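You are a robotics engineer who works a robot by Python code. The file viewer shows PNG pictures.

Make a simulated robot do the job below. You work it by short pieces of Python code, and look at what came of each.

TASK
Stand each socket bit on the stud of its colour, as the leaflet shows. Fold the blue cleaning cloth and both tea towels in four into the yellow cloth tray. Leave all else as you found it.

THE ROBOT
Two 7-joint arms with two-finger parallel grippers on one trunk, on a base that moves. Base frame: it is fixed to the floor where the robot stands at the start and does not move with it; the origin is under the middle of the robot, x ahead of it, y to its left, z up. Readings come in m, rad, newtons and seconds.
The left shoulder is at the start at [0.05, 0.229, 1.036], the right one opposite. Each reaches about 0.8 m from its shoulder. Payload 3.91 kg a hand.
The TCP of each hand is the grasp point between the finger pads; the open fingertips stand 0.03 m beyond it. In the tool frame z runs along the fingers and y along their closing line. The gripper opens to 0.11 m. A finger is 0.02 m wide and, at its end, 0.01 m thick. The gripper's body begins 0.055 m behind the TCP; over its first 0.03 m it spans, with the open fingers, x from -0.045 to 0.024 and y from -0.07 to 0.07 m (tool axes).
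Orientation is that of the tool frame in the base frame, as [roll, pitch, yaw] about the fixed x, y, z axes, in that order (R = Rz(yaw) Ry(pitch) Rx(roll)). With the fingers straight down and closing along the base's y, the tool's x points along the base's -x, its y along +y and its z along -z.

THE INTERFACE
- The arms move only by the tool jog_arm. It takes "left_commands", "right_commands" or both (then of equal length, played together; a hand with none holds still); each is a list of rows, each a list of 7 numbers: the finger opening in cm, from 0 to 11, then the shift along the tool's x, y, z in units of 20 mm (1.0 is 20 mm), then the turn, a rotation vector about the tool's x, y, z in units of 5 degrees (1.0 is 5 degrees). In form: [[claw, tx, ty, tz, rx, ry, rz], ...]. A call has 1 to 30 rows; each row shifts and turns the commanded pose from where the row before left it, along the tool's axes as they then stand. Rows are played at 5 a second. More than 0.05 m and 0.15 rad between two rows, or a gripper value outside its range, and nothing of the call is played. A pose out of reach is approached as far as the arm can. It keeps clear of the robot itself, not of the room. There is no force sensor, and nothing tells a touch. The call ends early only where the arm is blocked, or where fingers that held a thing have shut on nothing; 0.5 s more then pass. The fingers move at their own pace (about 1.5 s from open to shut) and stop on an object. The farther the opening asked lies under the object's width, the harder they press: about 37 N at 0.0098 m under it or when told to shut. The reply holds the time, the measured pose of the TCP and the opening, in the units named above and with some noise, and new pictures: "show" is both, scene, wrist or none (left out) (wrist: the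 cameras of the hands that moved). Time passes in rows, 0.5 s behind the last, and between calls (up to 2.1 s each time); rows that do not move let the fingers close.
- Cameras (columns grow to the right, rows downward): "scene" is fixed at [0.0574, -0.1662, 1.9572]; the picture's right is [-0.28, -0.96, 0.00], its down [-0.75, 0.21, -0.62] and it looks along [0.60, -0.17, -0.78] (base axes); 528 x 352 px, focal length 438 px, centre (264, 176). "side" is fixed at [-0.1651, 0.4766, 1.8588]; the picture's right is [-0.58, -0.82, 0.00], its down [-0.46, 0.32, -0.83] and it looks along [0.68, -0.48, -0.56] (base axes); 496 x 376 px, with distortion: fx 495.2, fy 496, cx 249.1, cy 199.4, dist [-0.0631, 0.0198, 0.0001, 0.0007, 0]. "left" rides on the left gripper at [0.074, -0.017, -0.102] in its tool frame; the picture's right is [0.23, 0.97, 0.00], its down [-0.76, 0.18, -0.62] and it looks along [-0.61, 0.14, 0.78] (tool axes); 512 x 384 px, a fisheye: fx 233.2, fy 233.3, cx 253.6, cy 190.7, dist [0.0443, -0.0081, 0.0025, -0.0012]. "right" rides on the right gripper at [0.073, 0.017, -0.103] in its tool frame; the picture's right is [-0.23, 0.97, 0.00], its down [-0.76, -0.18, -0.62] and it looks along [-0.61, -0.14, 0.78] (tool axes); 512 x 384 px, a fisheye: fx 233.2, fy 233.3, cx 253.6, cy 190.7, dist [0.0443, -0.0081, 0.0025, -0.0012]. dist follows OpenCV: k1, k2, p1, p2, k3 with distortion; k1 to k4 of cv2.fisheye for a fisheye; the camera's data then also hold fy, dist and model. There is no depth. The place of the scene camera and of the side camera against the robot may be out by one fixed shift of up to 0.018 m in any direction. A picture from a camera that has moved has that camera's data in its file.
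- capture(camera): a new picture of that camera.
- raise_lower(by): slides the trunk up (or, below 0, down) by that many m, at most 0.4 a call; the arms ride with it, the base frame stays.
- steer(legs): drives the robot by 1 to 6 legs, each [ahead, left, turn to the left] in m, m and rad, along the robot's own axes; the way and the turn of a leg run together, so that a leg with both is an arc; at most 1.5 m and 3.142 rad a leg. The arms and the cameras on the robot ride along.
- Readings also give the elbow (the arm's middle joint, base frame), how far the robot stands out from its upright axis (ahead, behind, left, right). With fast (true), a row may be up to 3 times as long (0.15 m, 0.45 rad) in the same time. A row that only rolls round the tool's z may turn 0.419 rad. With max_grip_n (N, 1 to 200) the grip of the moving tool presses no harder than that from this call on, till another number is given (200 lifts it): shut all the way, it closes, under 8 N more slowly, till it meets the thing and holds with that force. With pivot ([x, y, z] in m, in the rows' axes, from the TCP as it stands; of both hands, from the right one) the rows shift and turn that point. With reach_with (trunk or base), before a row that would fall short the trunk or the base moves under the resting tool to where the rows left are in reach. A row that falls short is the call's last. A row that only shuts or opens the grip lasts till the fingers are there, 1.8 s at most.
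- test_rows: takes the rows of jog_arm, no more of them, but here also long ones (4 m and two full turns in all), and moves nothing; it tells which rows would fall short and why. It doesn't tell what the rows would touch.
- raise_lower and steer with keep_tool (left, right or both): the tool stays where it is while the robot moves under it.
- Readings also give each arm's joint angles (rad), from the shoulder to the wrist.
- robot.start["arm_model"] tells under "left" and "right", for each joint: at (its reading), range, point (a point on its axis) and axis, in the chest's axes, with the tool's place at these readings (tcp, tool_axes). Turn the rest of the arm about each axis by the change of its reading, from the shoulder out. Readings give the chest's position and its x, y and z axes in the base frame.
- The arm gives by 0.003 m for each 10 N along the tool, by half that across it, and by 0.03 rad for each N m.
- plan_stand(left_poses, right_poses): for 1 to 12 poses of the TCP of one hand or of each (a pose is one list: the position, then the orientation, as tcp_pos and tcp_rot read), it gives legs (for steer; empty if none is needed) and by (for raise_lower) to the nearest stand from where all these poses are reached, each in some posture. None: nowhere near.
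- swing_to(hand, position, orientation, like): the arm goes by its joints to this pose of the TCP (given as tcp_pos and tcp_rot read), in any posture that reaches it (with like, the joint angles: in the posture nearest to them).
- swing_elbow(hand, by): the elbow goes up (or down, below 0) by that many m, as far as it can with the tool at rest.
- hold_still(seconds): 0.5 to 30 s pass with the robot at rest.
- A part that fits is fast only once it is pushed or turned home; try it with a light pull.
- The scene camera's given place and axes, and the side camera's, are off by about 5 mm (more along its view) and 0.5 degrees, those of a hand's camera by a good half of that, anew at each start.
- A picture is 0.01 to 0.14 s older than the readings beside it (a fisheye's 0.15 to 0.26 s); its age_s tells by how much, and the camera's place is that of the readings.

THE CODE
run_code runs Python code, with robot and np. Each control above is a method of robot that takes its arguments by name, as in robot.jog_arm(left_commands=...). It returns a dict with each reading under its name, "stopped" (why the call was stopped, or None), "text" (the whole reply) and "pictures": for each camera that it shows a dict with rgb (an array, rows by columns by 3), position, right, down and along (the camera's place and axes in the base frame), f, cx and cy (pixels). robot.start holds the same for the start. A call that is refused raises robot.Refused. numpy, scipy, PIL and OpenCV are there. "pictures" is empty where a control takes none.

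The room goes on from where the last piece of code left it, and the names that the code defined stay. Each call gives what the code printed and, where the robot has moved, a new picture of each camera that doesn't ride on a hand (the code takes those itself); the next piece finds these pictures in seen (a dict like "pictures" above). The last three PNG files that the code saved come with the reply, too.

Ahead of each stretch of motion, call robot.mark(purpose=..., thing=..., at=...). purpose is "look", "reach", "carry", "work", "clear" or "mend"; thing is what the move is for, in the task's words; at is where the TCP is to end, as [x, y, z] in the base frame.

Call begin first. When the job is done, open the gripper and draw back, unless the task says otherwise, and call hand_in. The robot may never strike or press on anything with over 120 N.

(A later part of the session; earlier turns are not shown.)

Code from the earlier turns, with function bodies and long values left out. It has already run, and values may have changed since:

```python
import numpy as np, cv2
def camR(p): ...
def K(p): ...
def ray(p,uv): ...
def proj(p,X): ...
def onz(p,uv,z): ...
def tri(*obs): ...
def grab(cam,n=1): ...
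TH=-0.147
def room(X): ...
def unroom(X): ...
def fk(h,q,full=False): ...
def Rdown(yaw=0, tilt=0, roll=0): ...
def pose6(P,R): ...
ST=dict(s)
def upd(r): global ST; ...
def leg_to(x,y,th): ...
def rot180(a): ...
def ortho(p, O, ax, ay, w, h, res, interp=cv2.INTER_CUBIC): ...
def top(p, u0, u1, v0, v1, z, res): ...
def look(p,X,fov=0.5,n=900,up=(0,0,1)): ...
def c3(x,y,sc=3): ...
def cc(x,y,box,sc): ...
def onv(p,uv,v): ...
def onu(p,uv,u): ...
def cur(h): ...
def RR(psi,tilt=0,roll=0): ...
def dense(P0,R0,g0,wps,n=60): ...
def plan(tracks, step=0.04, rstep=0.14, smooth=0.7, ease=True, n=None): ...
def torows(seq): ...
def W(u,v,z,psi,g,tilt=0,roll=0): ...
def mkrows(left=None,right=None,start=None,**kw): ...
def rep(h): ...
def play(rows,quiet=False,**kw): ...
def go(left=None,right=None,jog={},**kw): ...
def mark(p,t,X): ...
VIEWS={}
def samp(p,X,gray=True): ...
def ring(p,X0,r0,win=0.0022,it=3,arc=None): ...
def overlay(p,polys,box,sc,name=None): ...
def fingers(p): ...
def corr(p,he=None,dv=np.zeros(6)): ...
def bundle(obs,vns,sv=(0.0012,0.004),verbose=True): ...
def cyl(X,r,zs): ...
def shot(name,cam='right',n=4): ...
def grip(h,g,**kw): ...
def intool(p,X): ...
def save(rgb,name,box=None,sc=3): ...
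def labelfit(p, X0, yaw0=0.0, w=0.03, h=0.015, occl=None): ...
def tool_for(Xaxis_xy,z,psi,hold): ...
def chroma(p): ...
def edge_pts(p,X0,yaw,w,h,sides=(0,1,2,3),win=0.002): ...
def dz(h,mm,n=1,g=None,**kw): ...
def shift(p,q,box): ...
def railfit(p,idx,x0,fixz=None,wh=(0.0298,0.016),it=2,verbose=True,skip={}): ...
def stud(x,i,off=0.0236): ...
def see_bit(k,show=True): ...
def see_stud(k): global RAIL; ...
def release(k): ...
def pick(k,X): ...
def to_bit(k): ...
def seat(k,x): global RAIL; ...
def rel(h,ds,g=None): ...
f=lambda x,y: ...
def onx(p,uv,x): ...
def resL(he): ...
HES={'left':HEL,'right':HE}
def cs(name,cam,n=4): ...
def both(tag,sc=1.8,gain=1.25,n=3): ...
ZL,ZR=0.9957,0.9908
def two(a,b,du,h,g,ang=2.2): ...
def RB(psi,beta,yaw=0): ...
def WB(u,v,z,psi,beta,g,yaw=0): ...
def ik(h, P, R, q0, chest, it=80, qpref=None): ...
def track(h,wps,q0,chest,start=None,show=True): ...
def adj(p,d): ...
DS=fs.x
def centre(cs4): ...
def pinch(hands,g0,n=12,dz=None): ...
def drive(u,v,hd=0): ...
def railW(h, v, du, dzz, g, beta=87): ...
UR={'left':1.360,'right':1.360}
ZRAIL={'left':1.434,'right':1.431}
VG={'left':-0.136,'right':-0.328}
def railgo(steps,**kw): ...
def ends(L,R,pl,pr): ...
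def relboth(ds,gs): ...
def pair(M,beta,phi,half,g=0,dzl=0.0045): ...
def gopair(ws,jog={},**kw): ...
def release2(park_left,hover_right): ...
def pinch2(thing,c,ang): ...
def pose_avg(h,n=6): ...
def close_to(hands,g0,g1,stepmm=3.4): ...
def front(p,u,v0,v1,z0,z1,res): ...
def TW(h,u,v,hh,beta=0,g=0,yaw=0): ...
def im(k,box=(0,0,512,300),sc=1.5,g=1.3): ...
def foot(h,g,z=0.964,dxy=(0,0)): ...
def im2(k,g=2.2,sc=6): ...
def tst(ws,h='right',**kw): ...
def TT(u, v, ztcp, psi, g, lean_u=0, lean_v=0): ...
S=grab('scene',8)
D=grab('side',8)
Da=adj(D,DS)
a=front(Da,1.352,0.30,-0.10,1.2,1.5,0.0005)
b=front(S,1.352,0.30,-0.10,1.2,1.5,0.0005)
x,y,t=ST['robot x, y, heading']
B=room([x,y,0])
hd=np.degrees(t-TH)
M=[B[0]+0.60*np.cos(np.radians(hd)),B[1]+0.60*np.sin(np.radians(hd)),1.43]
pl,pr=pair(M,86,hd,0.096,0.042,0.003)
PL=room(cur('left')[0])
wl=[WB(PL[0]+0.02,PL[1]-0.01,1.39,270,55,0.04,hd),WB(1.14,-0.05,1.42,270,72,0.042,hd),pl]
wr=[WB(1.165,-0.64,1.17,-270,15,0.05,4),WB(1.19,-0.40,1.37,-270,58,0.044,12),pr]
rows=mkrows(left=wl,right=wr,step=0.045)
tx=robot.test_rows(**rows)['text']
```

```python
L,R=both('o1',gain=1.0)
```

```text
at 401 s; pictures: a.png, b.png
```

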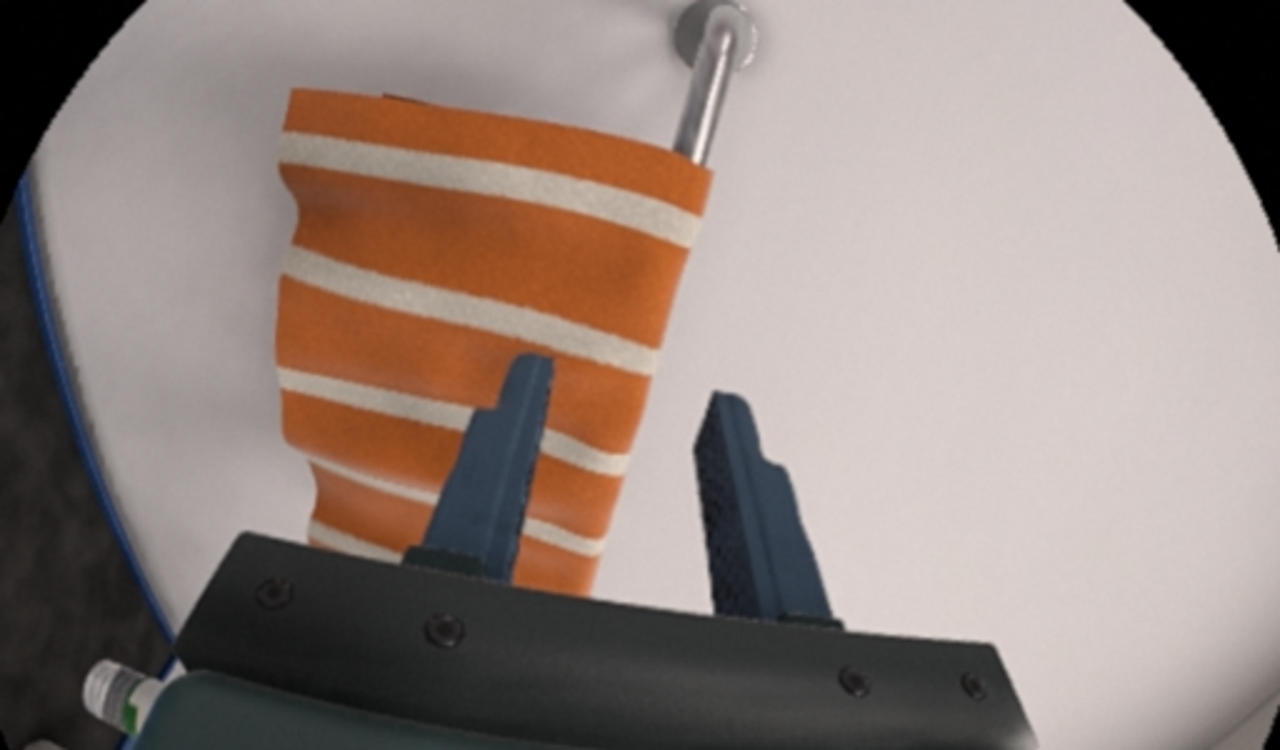

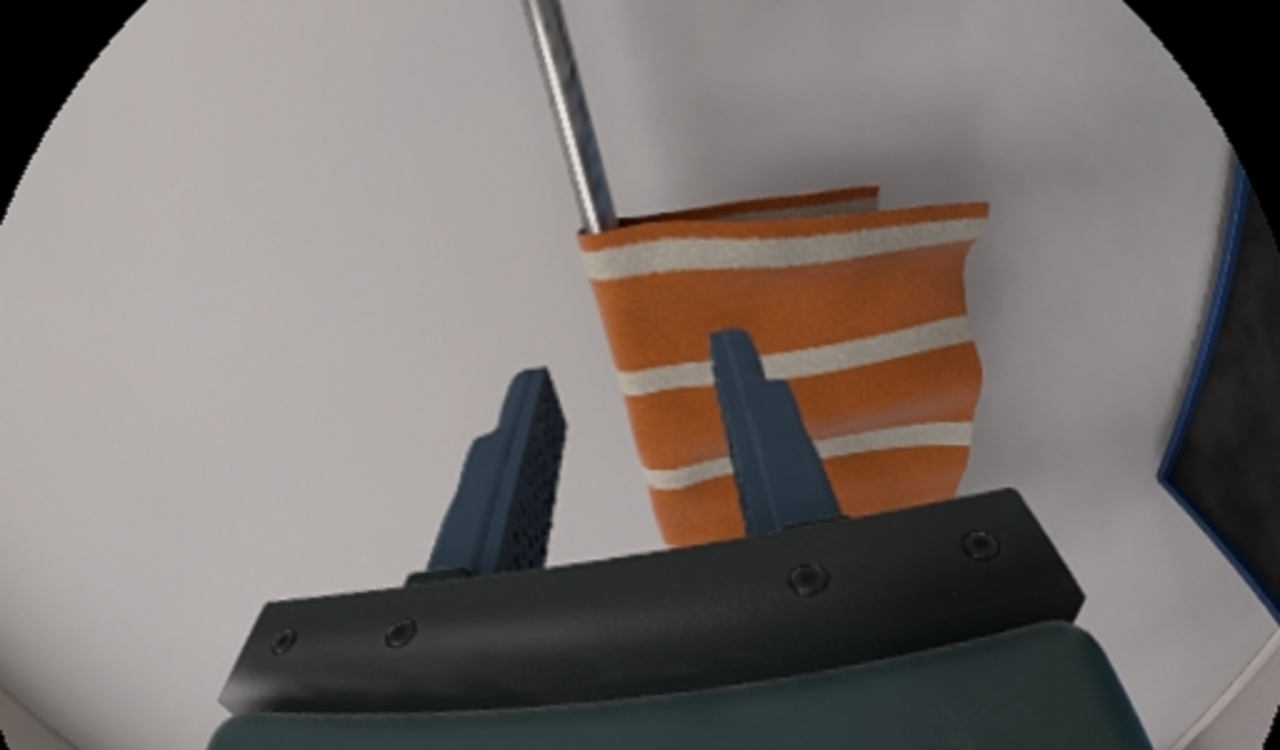

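```python
L17=corr(VIEWS['L17'],HES['left']);R17=corr(VIEWS['R17'],HES['right'])
def rimprof(p,v0,v1):
    t=top(p,1.37,1.45,v0,v1,0.974,0.0005).astype(float);b=(t[...,2]-t[...,0]).mean(1);g=t.mean((1,2));u=1.45-(np.arange(len(b))+0.5)*0.0005
    w=np.clip(b-b.max()*0.5,0,None);return (w*u).sum()/w.sum()
for nm,p in(('L17',L17),('Lo1',L),('R17',R17),('Ro1',R)):
    c=room(p['position']);s_=-1 if nm[0]=='L' else 1
    print(nm,c.round(3),[round(rimprof(p,c[1]+s_*d+0.02,c[1]+s_*d-0.02),4) for d in(0.0,0.05,0.1,0.15)])
def onU(p,px,u): 
    d=room(ray(p,px));o=room(p['position']);return o+d*(u-o[0])/d[0]
print('orange L top',onU(L,f(712,171),1.356),'front',onU(L,f(291,89),1.355),'back',onU(L,f(383,95),1.368))
print('orange R top',onU(R,f(579,232),1.356),'front',onU(R,f(989,203),1.355),'back',onU(R,f(879,185),1.368))
g=lambda x,y:((x+0.5)/1.4-0.5,(y+0.5)/1.4-0.5)
print('green L top',onU(L17,g(400,107),1.356),'front',onU(L17,g(138,59),1.355),'back',onU(L17,g(206,59),1.368))
print('green R top',onU(R17,g(1039-716,127),1.356),'front',onU(R17,g(1304-716,111),1.355),'back',onU(R17,g(1223-716,97),1.368))
```

```text
L17 [ 1.161 -0.074  1.424] [np.float64(1.4494), np.float64(1.4405), np.float64(1.4209), np.float64(1.4189)]
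Lo1 [1.137 0.253 1.424] [np.float64(1.4268), np.float64(1.4214), np.float64(1.4195), np.float64(1.4197)]
code212:5: RuntimeWarning: invalid value encountered in scalar divide
  w=np.clip(b-b.max()*0.5,0,None);return (w*u).sum()/w.sum()
R17 [ 1.158 -0.409  1.423] [np.float64(1.4401), np.float64(1.431), np.float64(1.4206), np.float64(nan)]
Ro1 [ 1.134 -0.089  1.421] [np.float64(1.4221), np.float64(1.4267), np.float64(1.4217), np.float64(1.4219)]
orange L top [1.356  0.2305 1.4418] front [1.355  0.2358 1.2749] back [1.368  0.2347 1.3102]
orange R top [ 1.356  -0.0352  1.4389] front [ 1.355  -0.0177  1.2665] back [ 1.368  -0.0275  1.3135]
green L top [ 1.356  -0.1013  1.4425] front [ 1.355  -0.0965  1.271 ] back [ 1.368  -0.0955  1.3161]
green R top [ 1.356  -0.3646  1.4398] front [ 1.355  -0.3471  1.2552] back [ 1.368  -0.359   1.3158]
at 401 s; pictures: none, as the robot has not moved
```

```python
R23=corr(VIEWS['R23'],HES['right']);L22=corr(VIEWS['L22'],HES['left']);R22=corr(VIEWS['R22'],HES['right'])
save(np.vstack([np.hstack([top(L22,1.0,1.26,0.23,-0.15,0.964,0.0005),top(R22,1.0,1.26,0.23,-0.15,0.964,0.0005)]),np.hstack([top(R23,1.0,1.26,0.23,-0.15,0.964,0.0005),top(corr(VIEWS['L23'],HES['left']),1.0,1.26,0.23,-0.15,0.964,0.0005)])])*1.4,'c.png',None,1)
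```

```text
at 401 s; pictures: c.png
```

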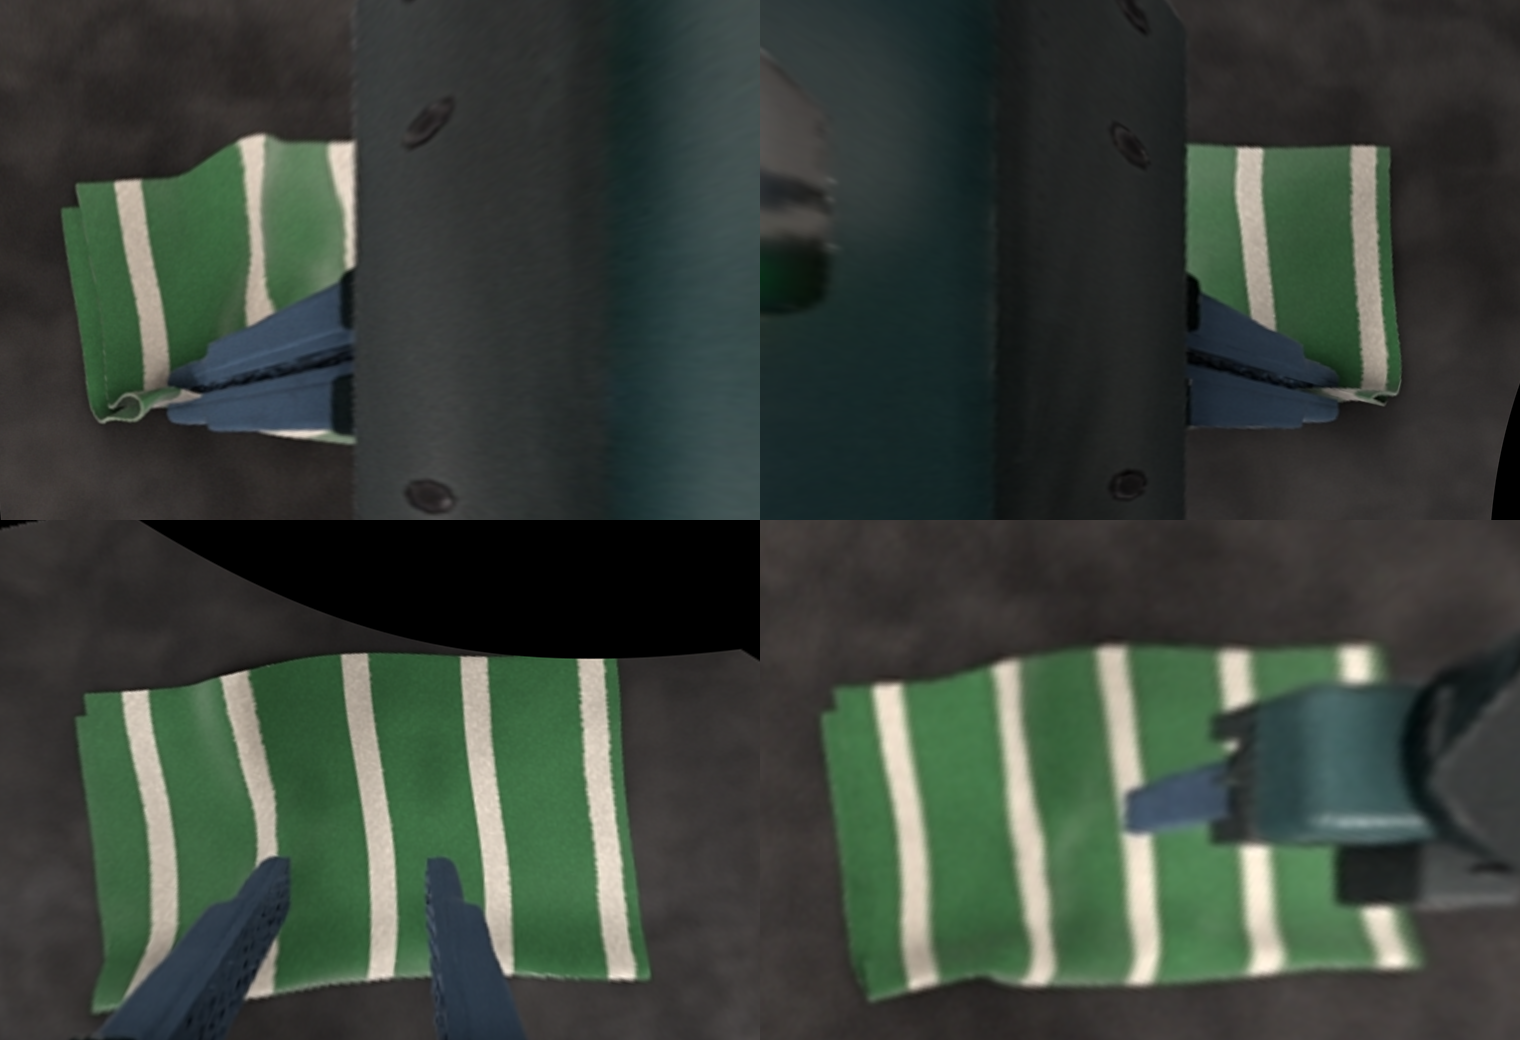

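```python
VG={'left':0.195,'right':0.002}
mark('reach','orange tea towel',[1.338,0.098,1.43])
railgo([(-0.03,-0.005,0.04),(0.009,-0.004,0.04)],step=0.022)
```

```text
left [1.3362 0.1958 1.4318] psi -90.0 tilt -0.11 roll 86.78 gap 0.0398 q [2.023, 0.414, -1.672, 1.307, -2.55, 0.932, 2.864] elb [0.95 0.42 1.38] chest z 1.2535
right [1.3374 0.0022 1.4286] psi 90.1 tilt 0.11 roll -87.12 gap 0.041 q [2.011, 0.319, -1.667, 1.255, -2.576, 0.972, 2.901] elb [ 0.96 -0.23  1.38] chest z 1.2535
at 402 s; pictures: scene, side
```

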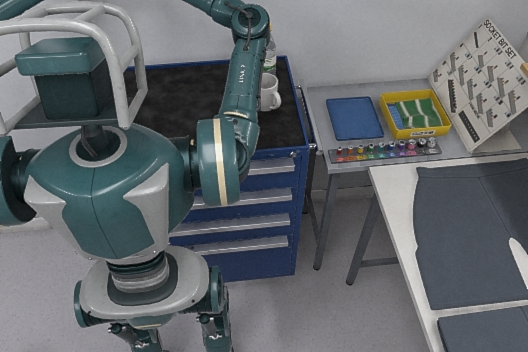

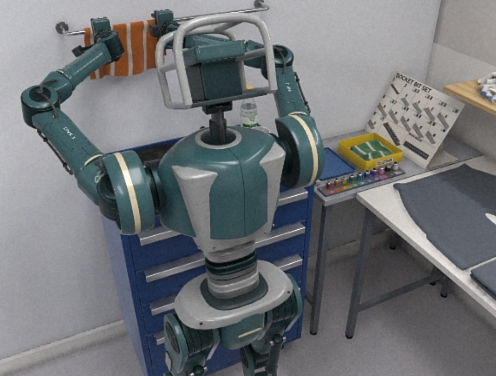

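```python
L,R=both('o2',gain=1.0)
for p in(L,R):
    P,Rm=p['tcp'];print('tip',room(P+0.031*Rm[:,2]).round(4))
```

```text
tip [1.3684 0.1952 1.4298]
tip [1.3689 0.0021 1.4269]
at 403 s; pictures: a.png, b.png
```

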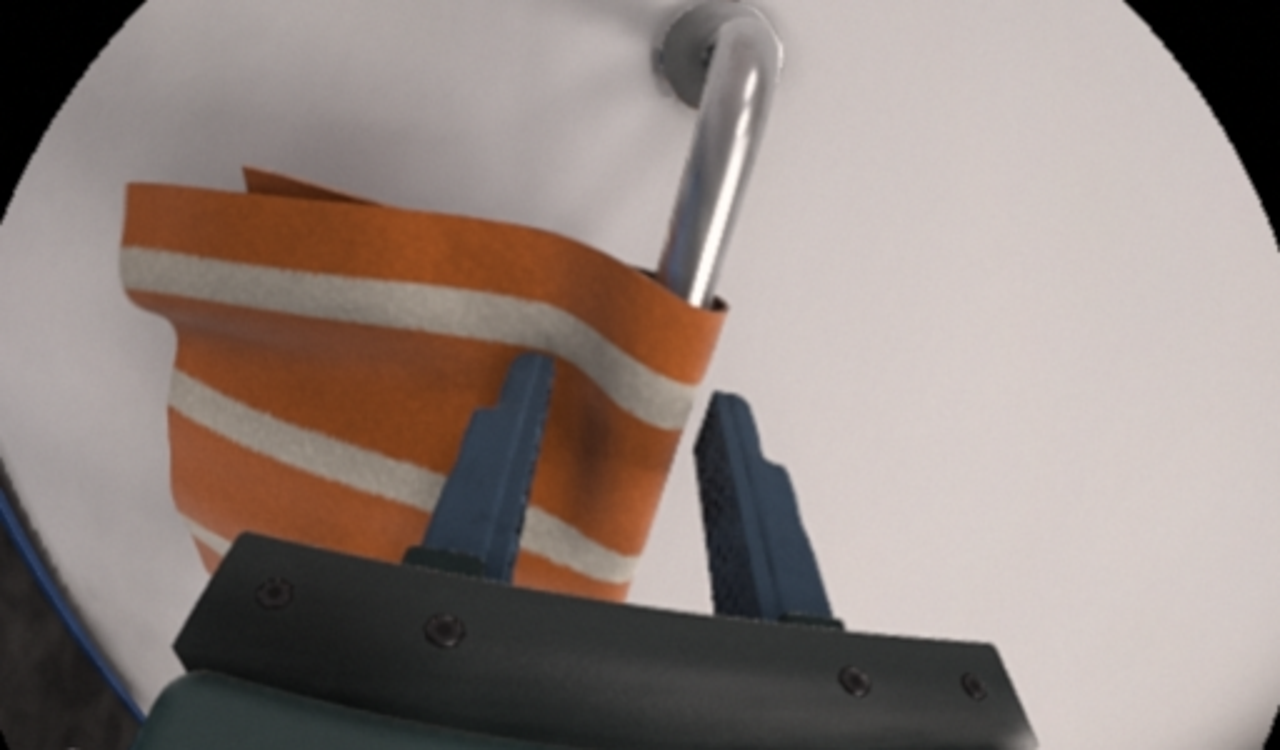

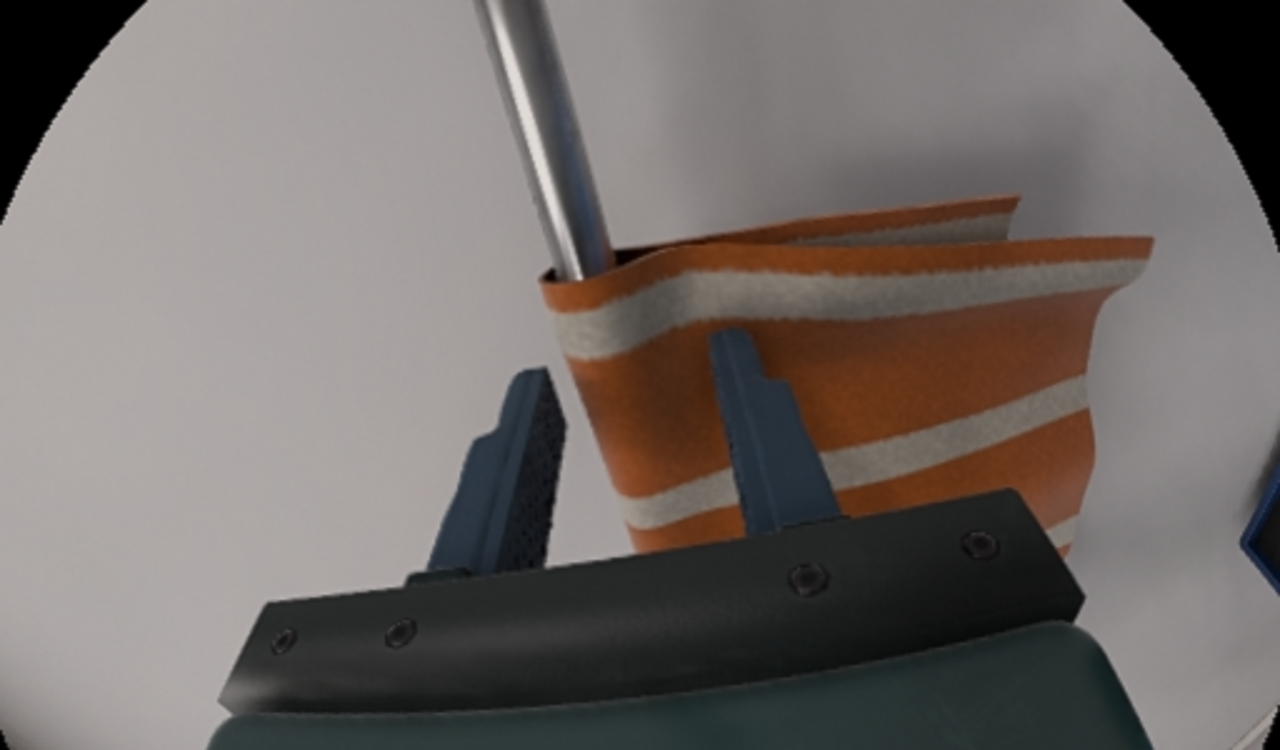

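```python
mark('work','orange tea towel',[1.309,0.098,1.434])
ds=[(0,0,1.6),(0,0,1.6),(0,0,1.4),(0,0,0),(0,0,0)]+[(-2,0,0)]*10+[(-4.5,0,0)]*2
play(relboth(ds,[0.03,0.02,0,0,0]+[0]*12),max_grip_n=10)
L,R=both('o3',gain=1.0,n=2)
```

```text
left [1.3074 0.1963 1.437 ] psi -90.1 tilt -0.11 roll 87.01 gap 0.0024 q [2.063, 0.469, -1.674, 1.442, -2.545, 1.005, 2.897] elb [0.94 0.43 1.39] chest z 1.2534
right [1.3082 0.0023 1.4335] psi 90.2 tilt 0.06 roll -86.78 gap 0.0024 q [2.035, 0.372, -1.642, 1.395, -2.569, 1.061, 2.915] elb [ 0.95 -0.24  1.38] chest z 1.2534
at 407 s; pictures: scene, side, a.png, b.png
```

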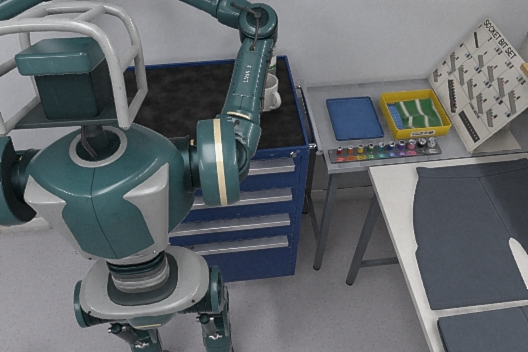

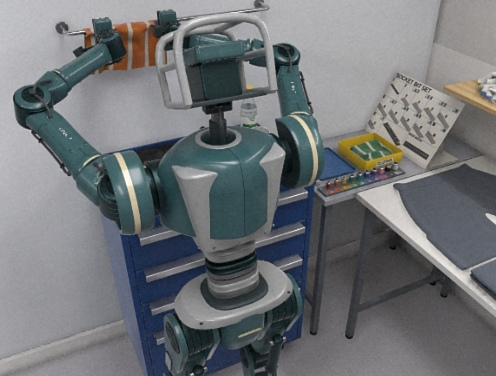

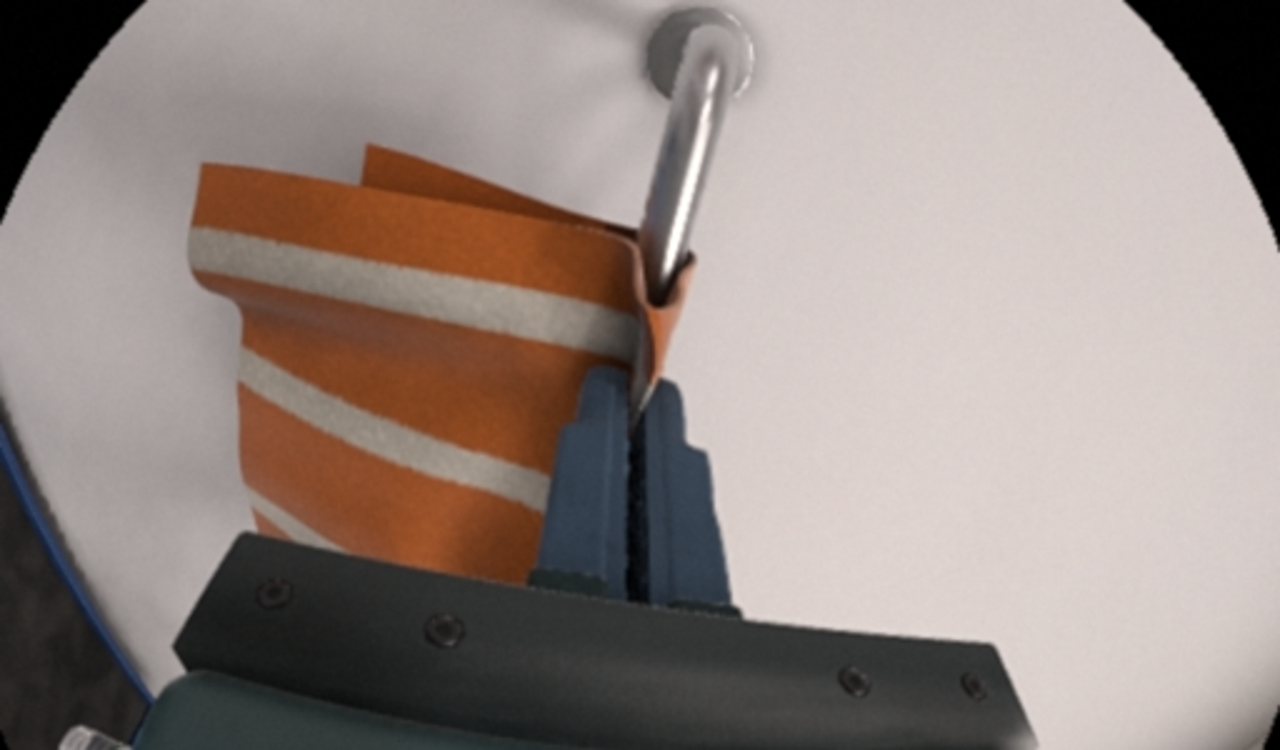

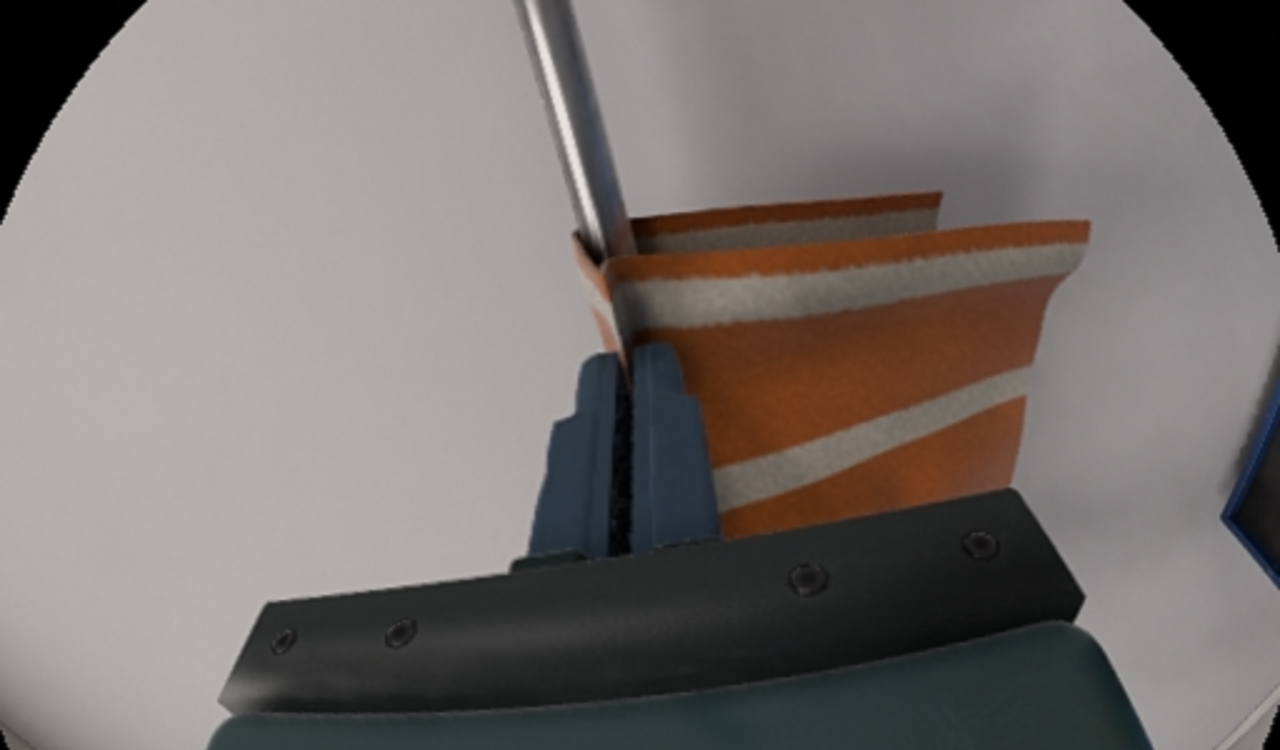

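```python
mark('carry','orange tea towel',[1.235,0.075,ZR+0.165])
H=0.097
ws=[pair([1.285,0.099,1.436],84,0,H,0,0.0035),pair([1.20,0.097,1.455],60,0,H,0,0.0035),pair([1.15,0.092,1.40],30,0,H),pair([1.165,0.082,1.28],6,0,H),pair([1.235,0.075,ZR+0.168],0,0,H)]
gopair(ws,jog={'max_grip_n':200},step=0.032)
```

```text
left [1.2322 0.1719 1.1625] psi -90.2 tilt -0.11 roll 0.02 gap 0.0024 q [1.784, 0.182, -1.642, 0.869, -1.391, 1.682, 2.253] elb [0.99 0.35 1.32] chest z 1.2527
right [ 1.2345 -0.0219  1.1584] psi 89.9 tilt -0.23 roll -0.21 gap 0.0024 q [1.782, 0.211, -1.655, 0.892, -1.389, 1.667, 2.255] elb [ 0.99 -0.19  1.32] chest z 1.2527
at 411 s; pictures: scene, side
```

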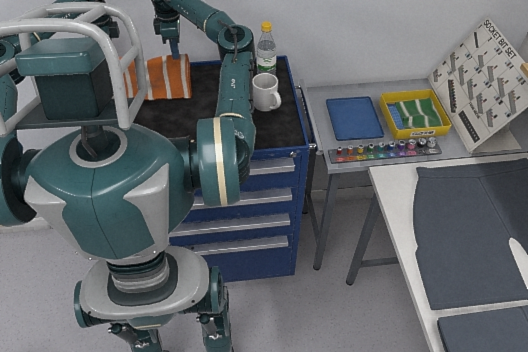

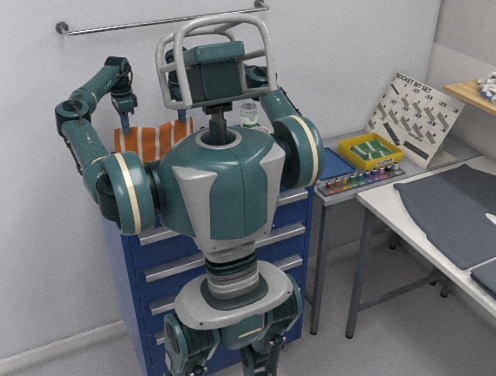

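```python
L,R=both('o4',gain=1.2)
S=grab('scene',6);D=grab('side',6);Da=adj(D,DS)
a=front(S,1.235,0.25,-0.10,0.93,1.2,0.0005);b=front(Da,1.235,0.25,-0.10,0.93,1.2,0.0005)
save(np.hstack([a,b])*1.2,'c.png',None,1)
```

```text
at 413 s; pictures: a.png, b.png, c.png
```

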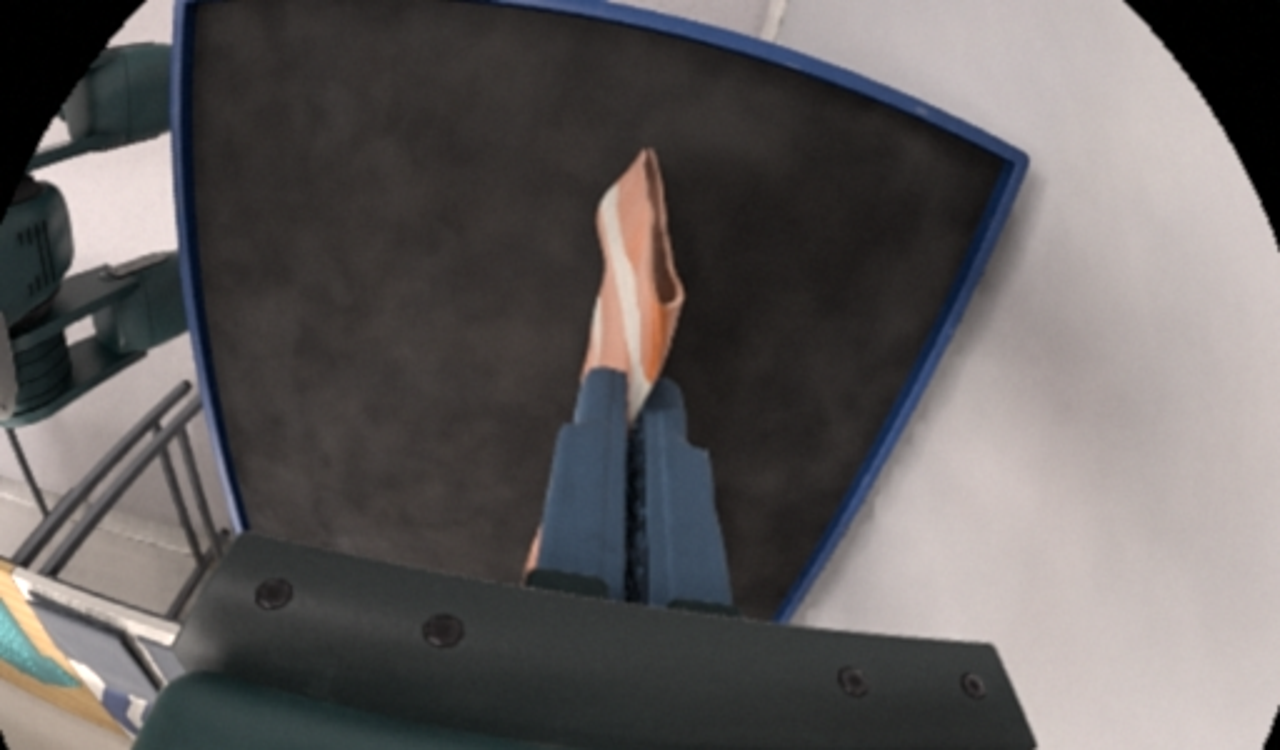

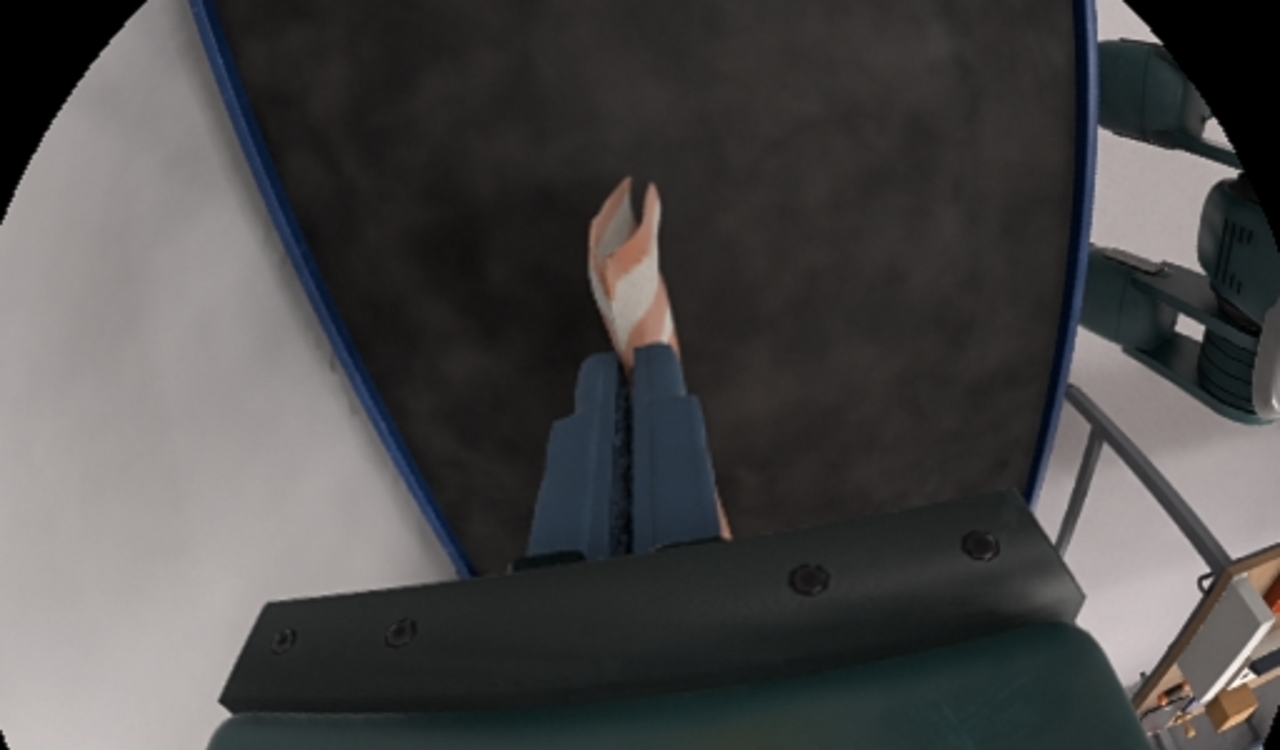

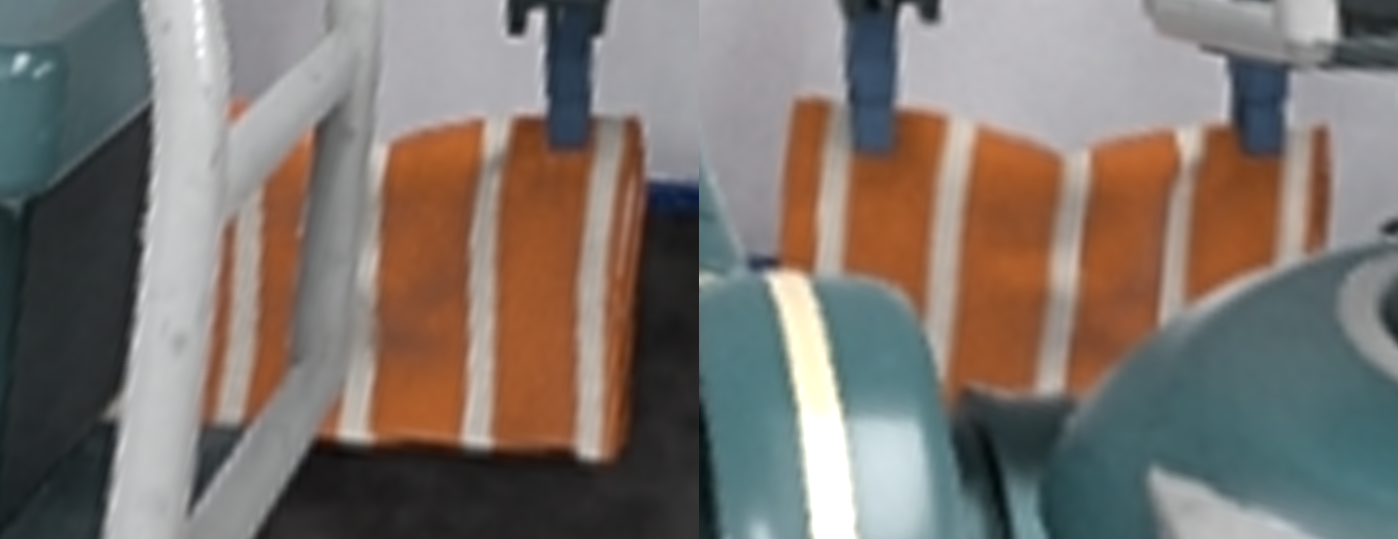

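```python
mark('work','orange tea towel',[1.06,0.075,ZR+0.01])
H=0.0985;vm=0.075
ws=[pair([1.235,vm,ZR+0.142],0,0,H),pair([1.195,vm,ZR+0.120],0,0,H),pair([1.10,vm,ZR+0.036],0,0,H),pair([1.06,vm,ZR+0.010],0,0,H)]
gopair(ws,step=0.018)
L,R=both('o5',gain=1.2,n=2)
t=top(L,0.98,1.28,0.26,-0.12,0.965,0.0005);t2=top(R,0.98,1.28,0.26,-0.12,0.965,0.0005);save(np.hstack([t,t2])*1.25,'c.png',None,1)
```

```text
left [1.0584 0.174  1.0072] psi -90.0 tilt -0.00 roll -0.44 gap 0.0024 q [1.609, 0.543, -1.794, 1.852, -1.588, 1.368, 2.873] elb [0.96 0.45 1.26] chest z 1.2523
right [ 1.0589 -0.0225  1.0016] psi 89.9 tilt -0.00 roll 0.21 gap 0.0024 q [1.585, 0.569, -1.784, 1.862, -1.616, 1.372, 2.869] elb [ 0.96 -0.3   1.25] chest z 1.2523
at 417 s; pictures: scene, side, a.png, b.png, c.png
```

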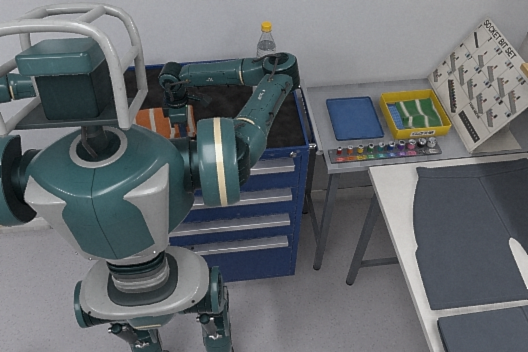

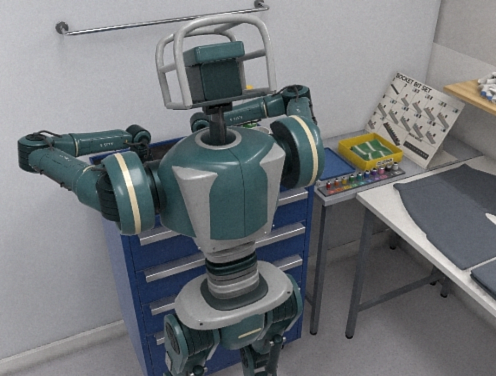

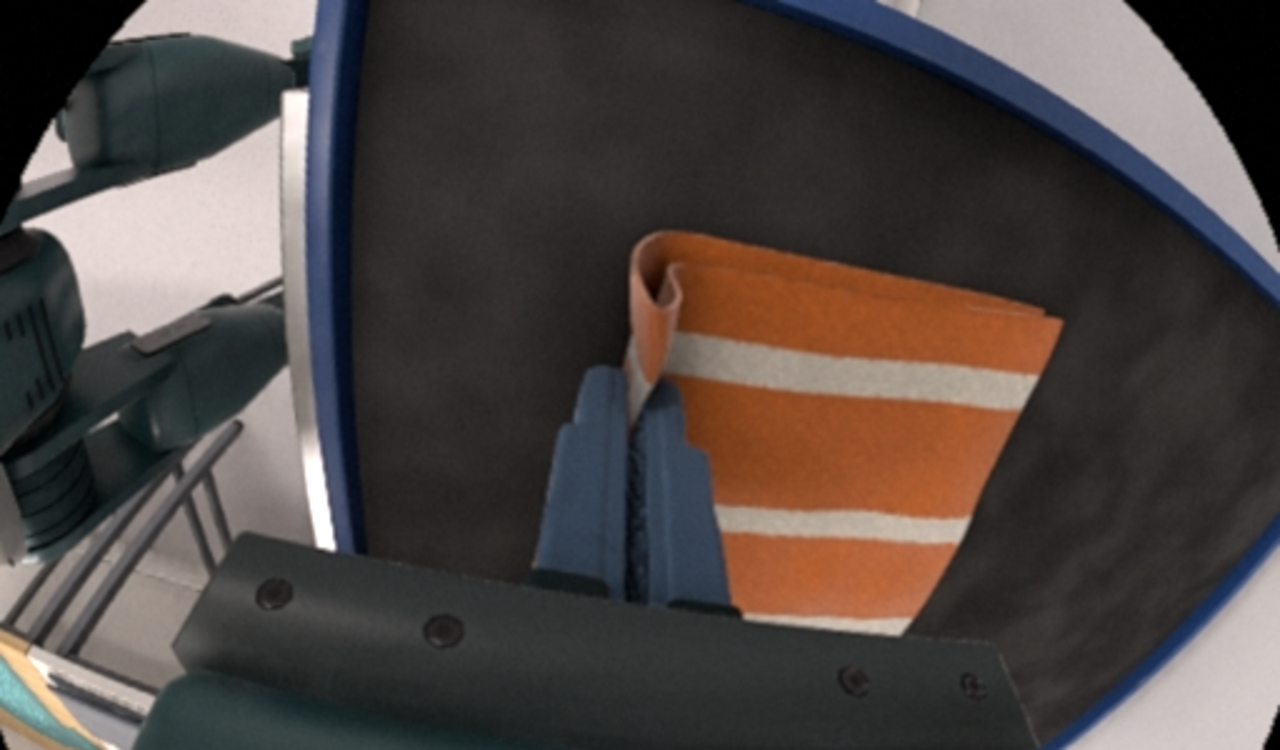

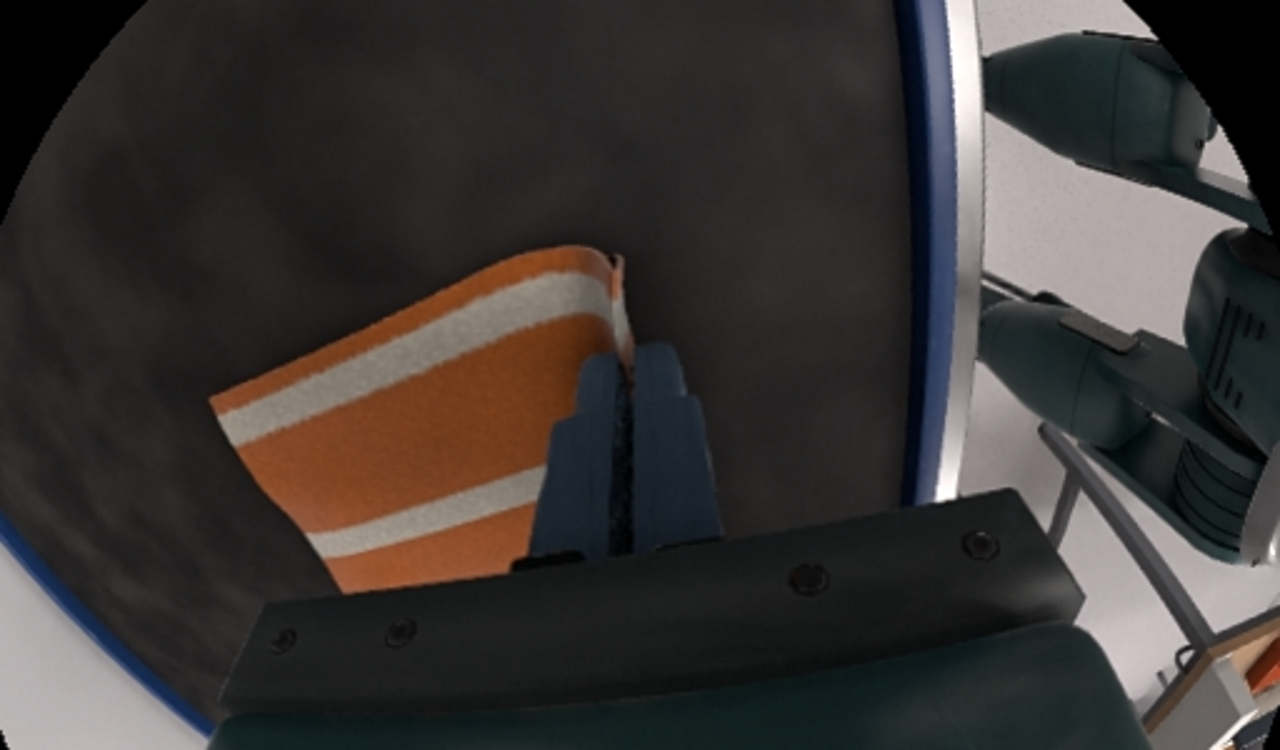

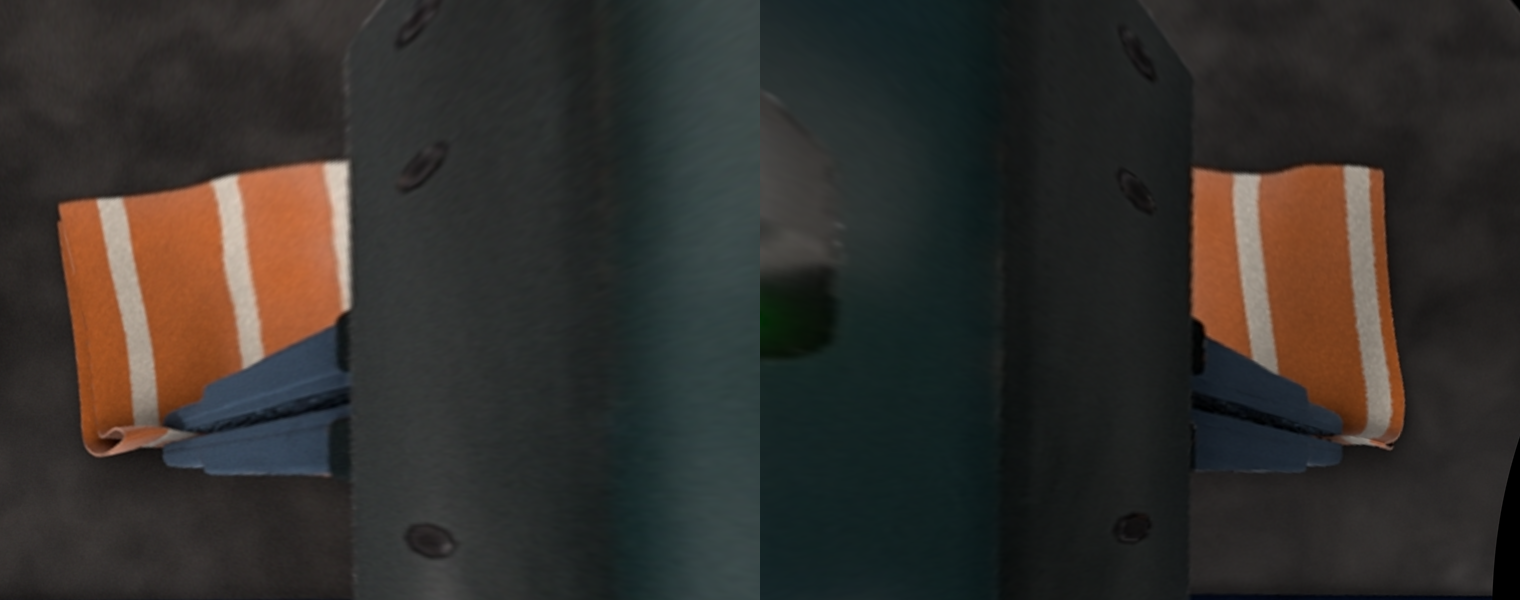

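```python
mark('clear','orange tea towel',[1.11,0.078,1.045])
release2([WB(1.07,0.25,1.15,271,8,0.04),WB(1.135,0.28,1.38,270,50,0.04)],[W(1.07,0.02,1.065,-235,0.045),W(1.11,0.078,1.045,-176,0.046)])
```

```text
21
every row is in reach
left [1.1323 0.2812 1.3809] psi -90.0 tilt -0.11 roll 50.23 gap 0.0398 q [2.178, 0.85, -1.461, 1.89, -1.766, 1.536, 2.601] elb [0.87 0.53 1.38] chest z 1.2538
right [1.1091 0.0784 1.0454] psi -176.5 tilt 0.29 roll -0.21 gap 0.0456 q [1.607, 0.223, -1.679, 1.471, -1.518, 1.475, 1.183] elb [ 1.   -0.2   1.26] chest z 1.2538
at 422 s; pictures: scene, side
```

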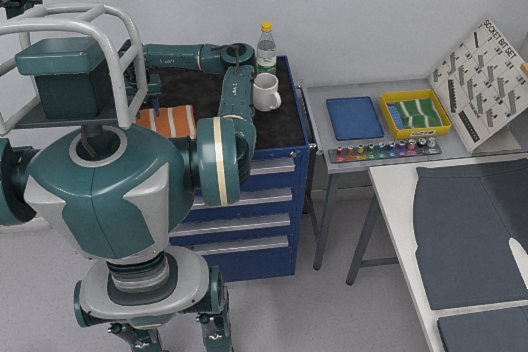

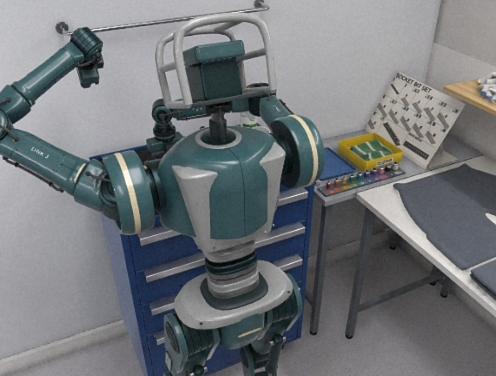

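```python
L=cs('Lo6','left',6);R=cs('Ro6','right',4)
save(R['rgb']*1.25,'a.png',(0,0,512,300),2.5)
t=top(L,0.98,1.28,0.26,-0.12,0.965,0.0005);t2=top(R,0.98,1.28,0.26,-0.12,0.965,0.0005);save(np.hstack([t,t2])*1.25,'c.png',None,1)
```

```text
at 422 s; pictures: a.png, c.png
```

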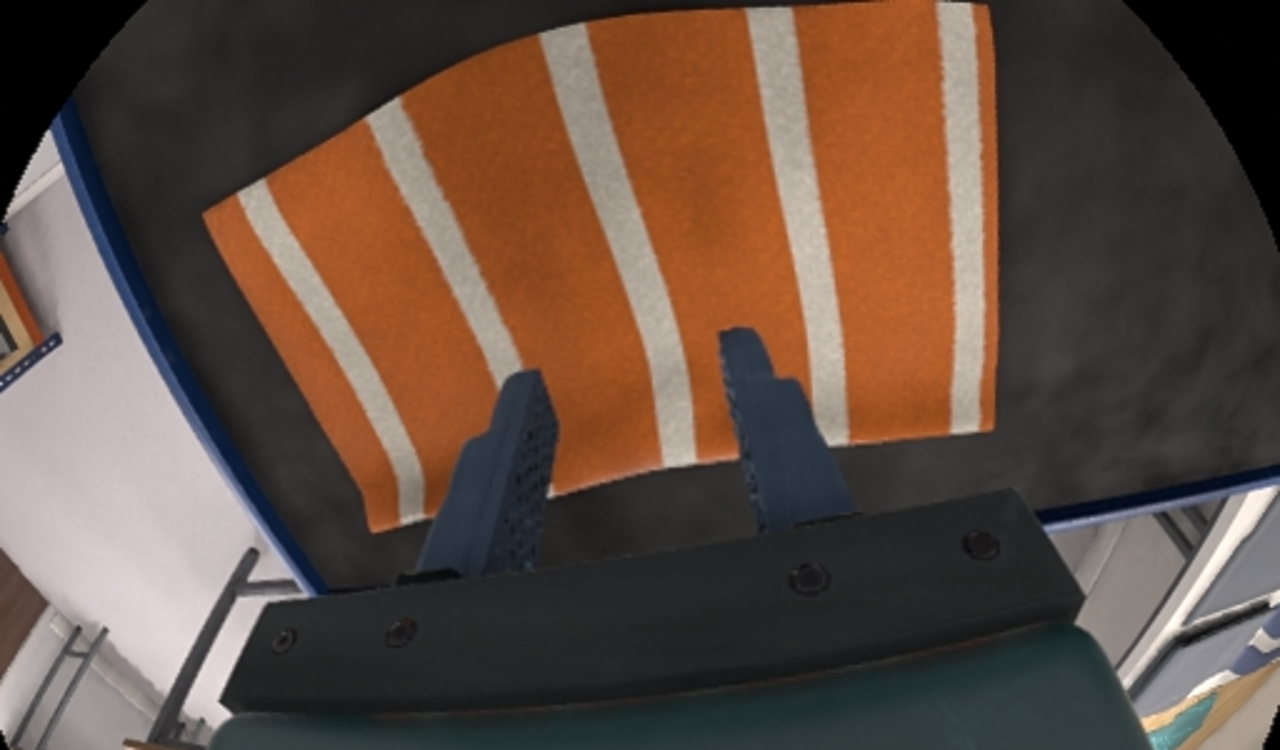

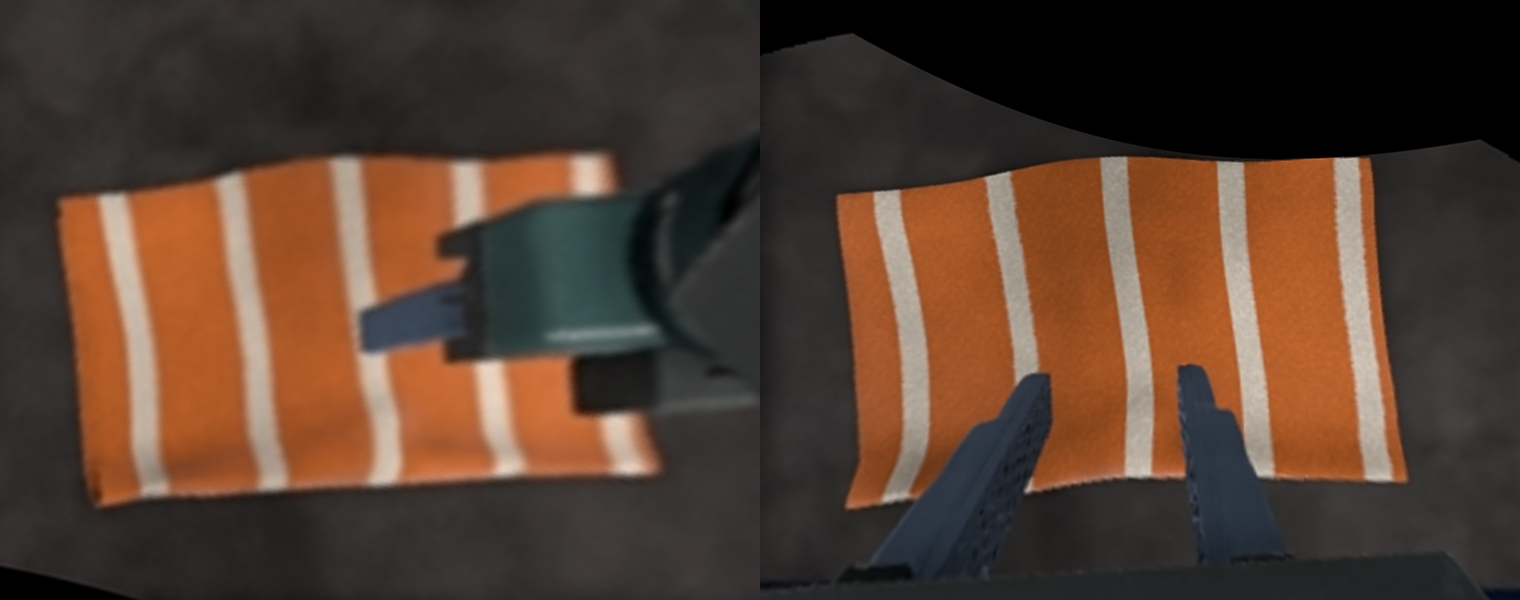

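```python
mark('reach','orange tea towel',[1.123,0.081,0.992])
go(right=[W(1.1225,0.081,1.01,-175.5,0.046),W(1.1225,0.081,0.9885,-175.5,0.046)],step=0.013)
d=ST['right_tcp_pos'][2]-0.9885;print(d)
if d>0.0015:
    mark('work','orange tea towel',[1.123,0.081,0.992])
    gs=[4.25,3.9,3.55,3.2,2.85,2.5,2.15,1.8,1.45,1.0,0.5,0,0]
    play({'right_commands':[[g,0,0,(0.002 if i%2 else -0.002),0,0,0] for i,g in enumerate(gs)]})
R=cs('Ro7','right',2);save(R['rgb']*1.25,'a.png',(0,0,512,300),2.5)
```

```text
right [1.1225 0.082  0.9914] psi -175.5 tilt -0.17 roll 0.03 gap 0.0456 q [1.518, 0.182, -1.733, 1.375, -1.592, 1.393, 1.122] elb [ 1.   -0.19  1.24] chest z 1.254
0.0028999999999999027
right [1.1227 0.0822 0.9916] psi -175.5 tilt -0.40 roll 0.09 gap 0.0072 q [1.52, 0.183, -1.733, 1.377, -1.593, 1.393, 1.126] elb [ 1.   -0.19  1.24] chest z 1.2539
at 437 s; pictures: scene, side, a.png
```

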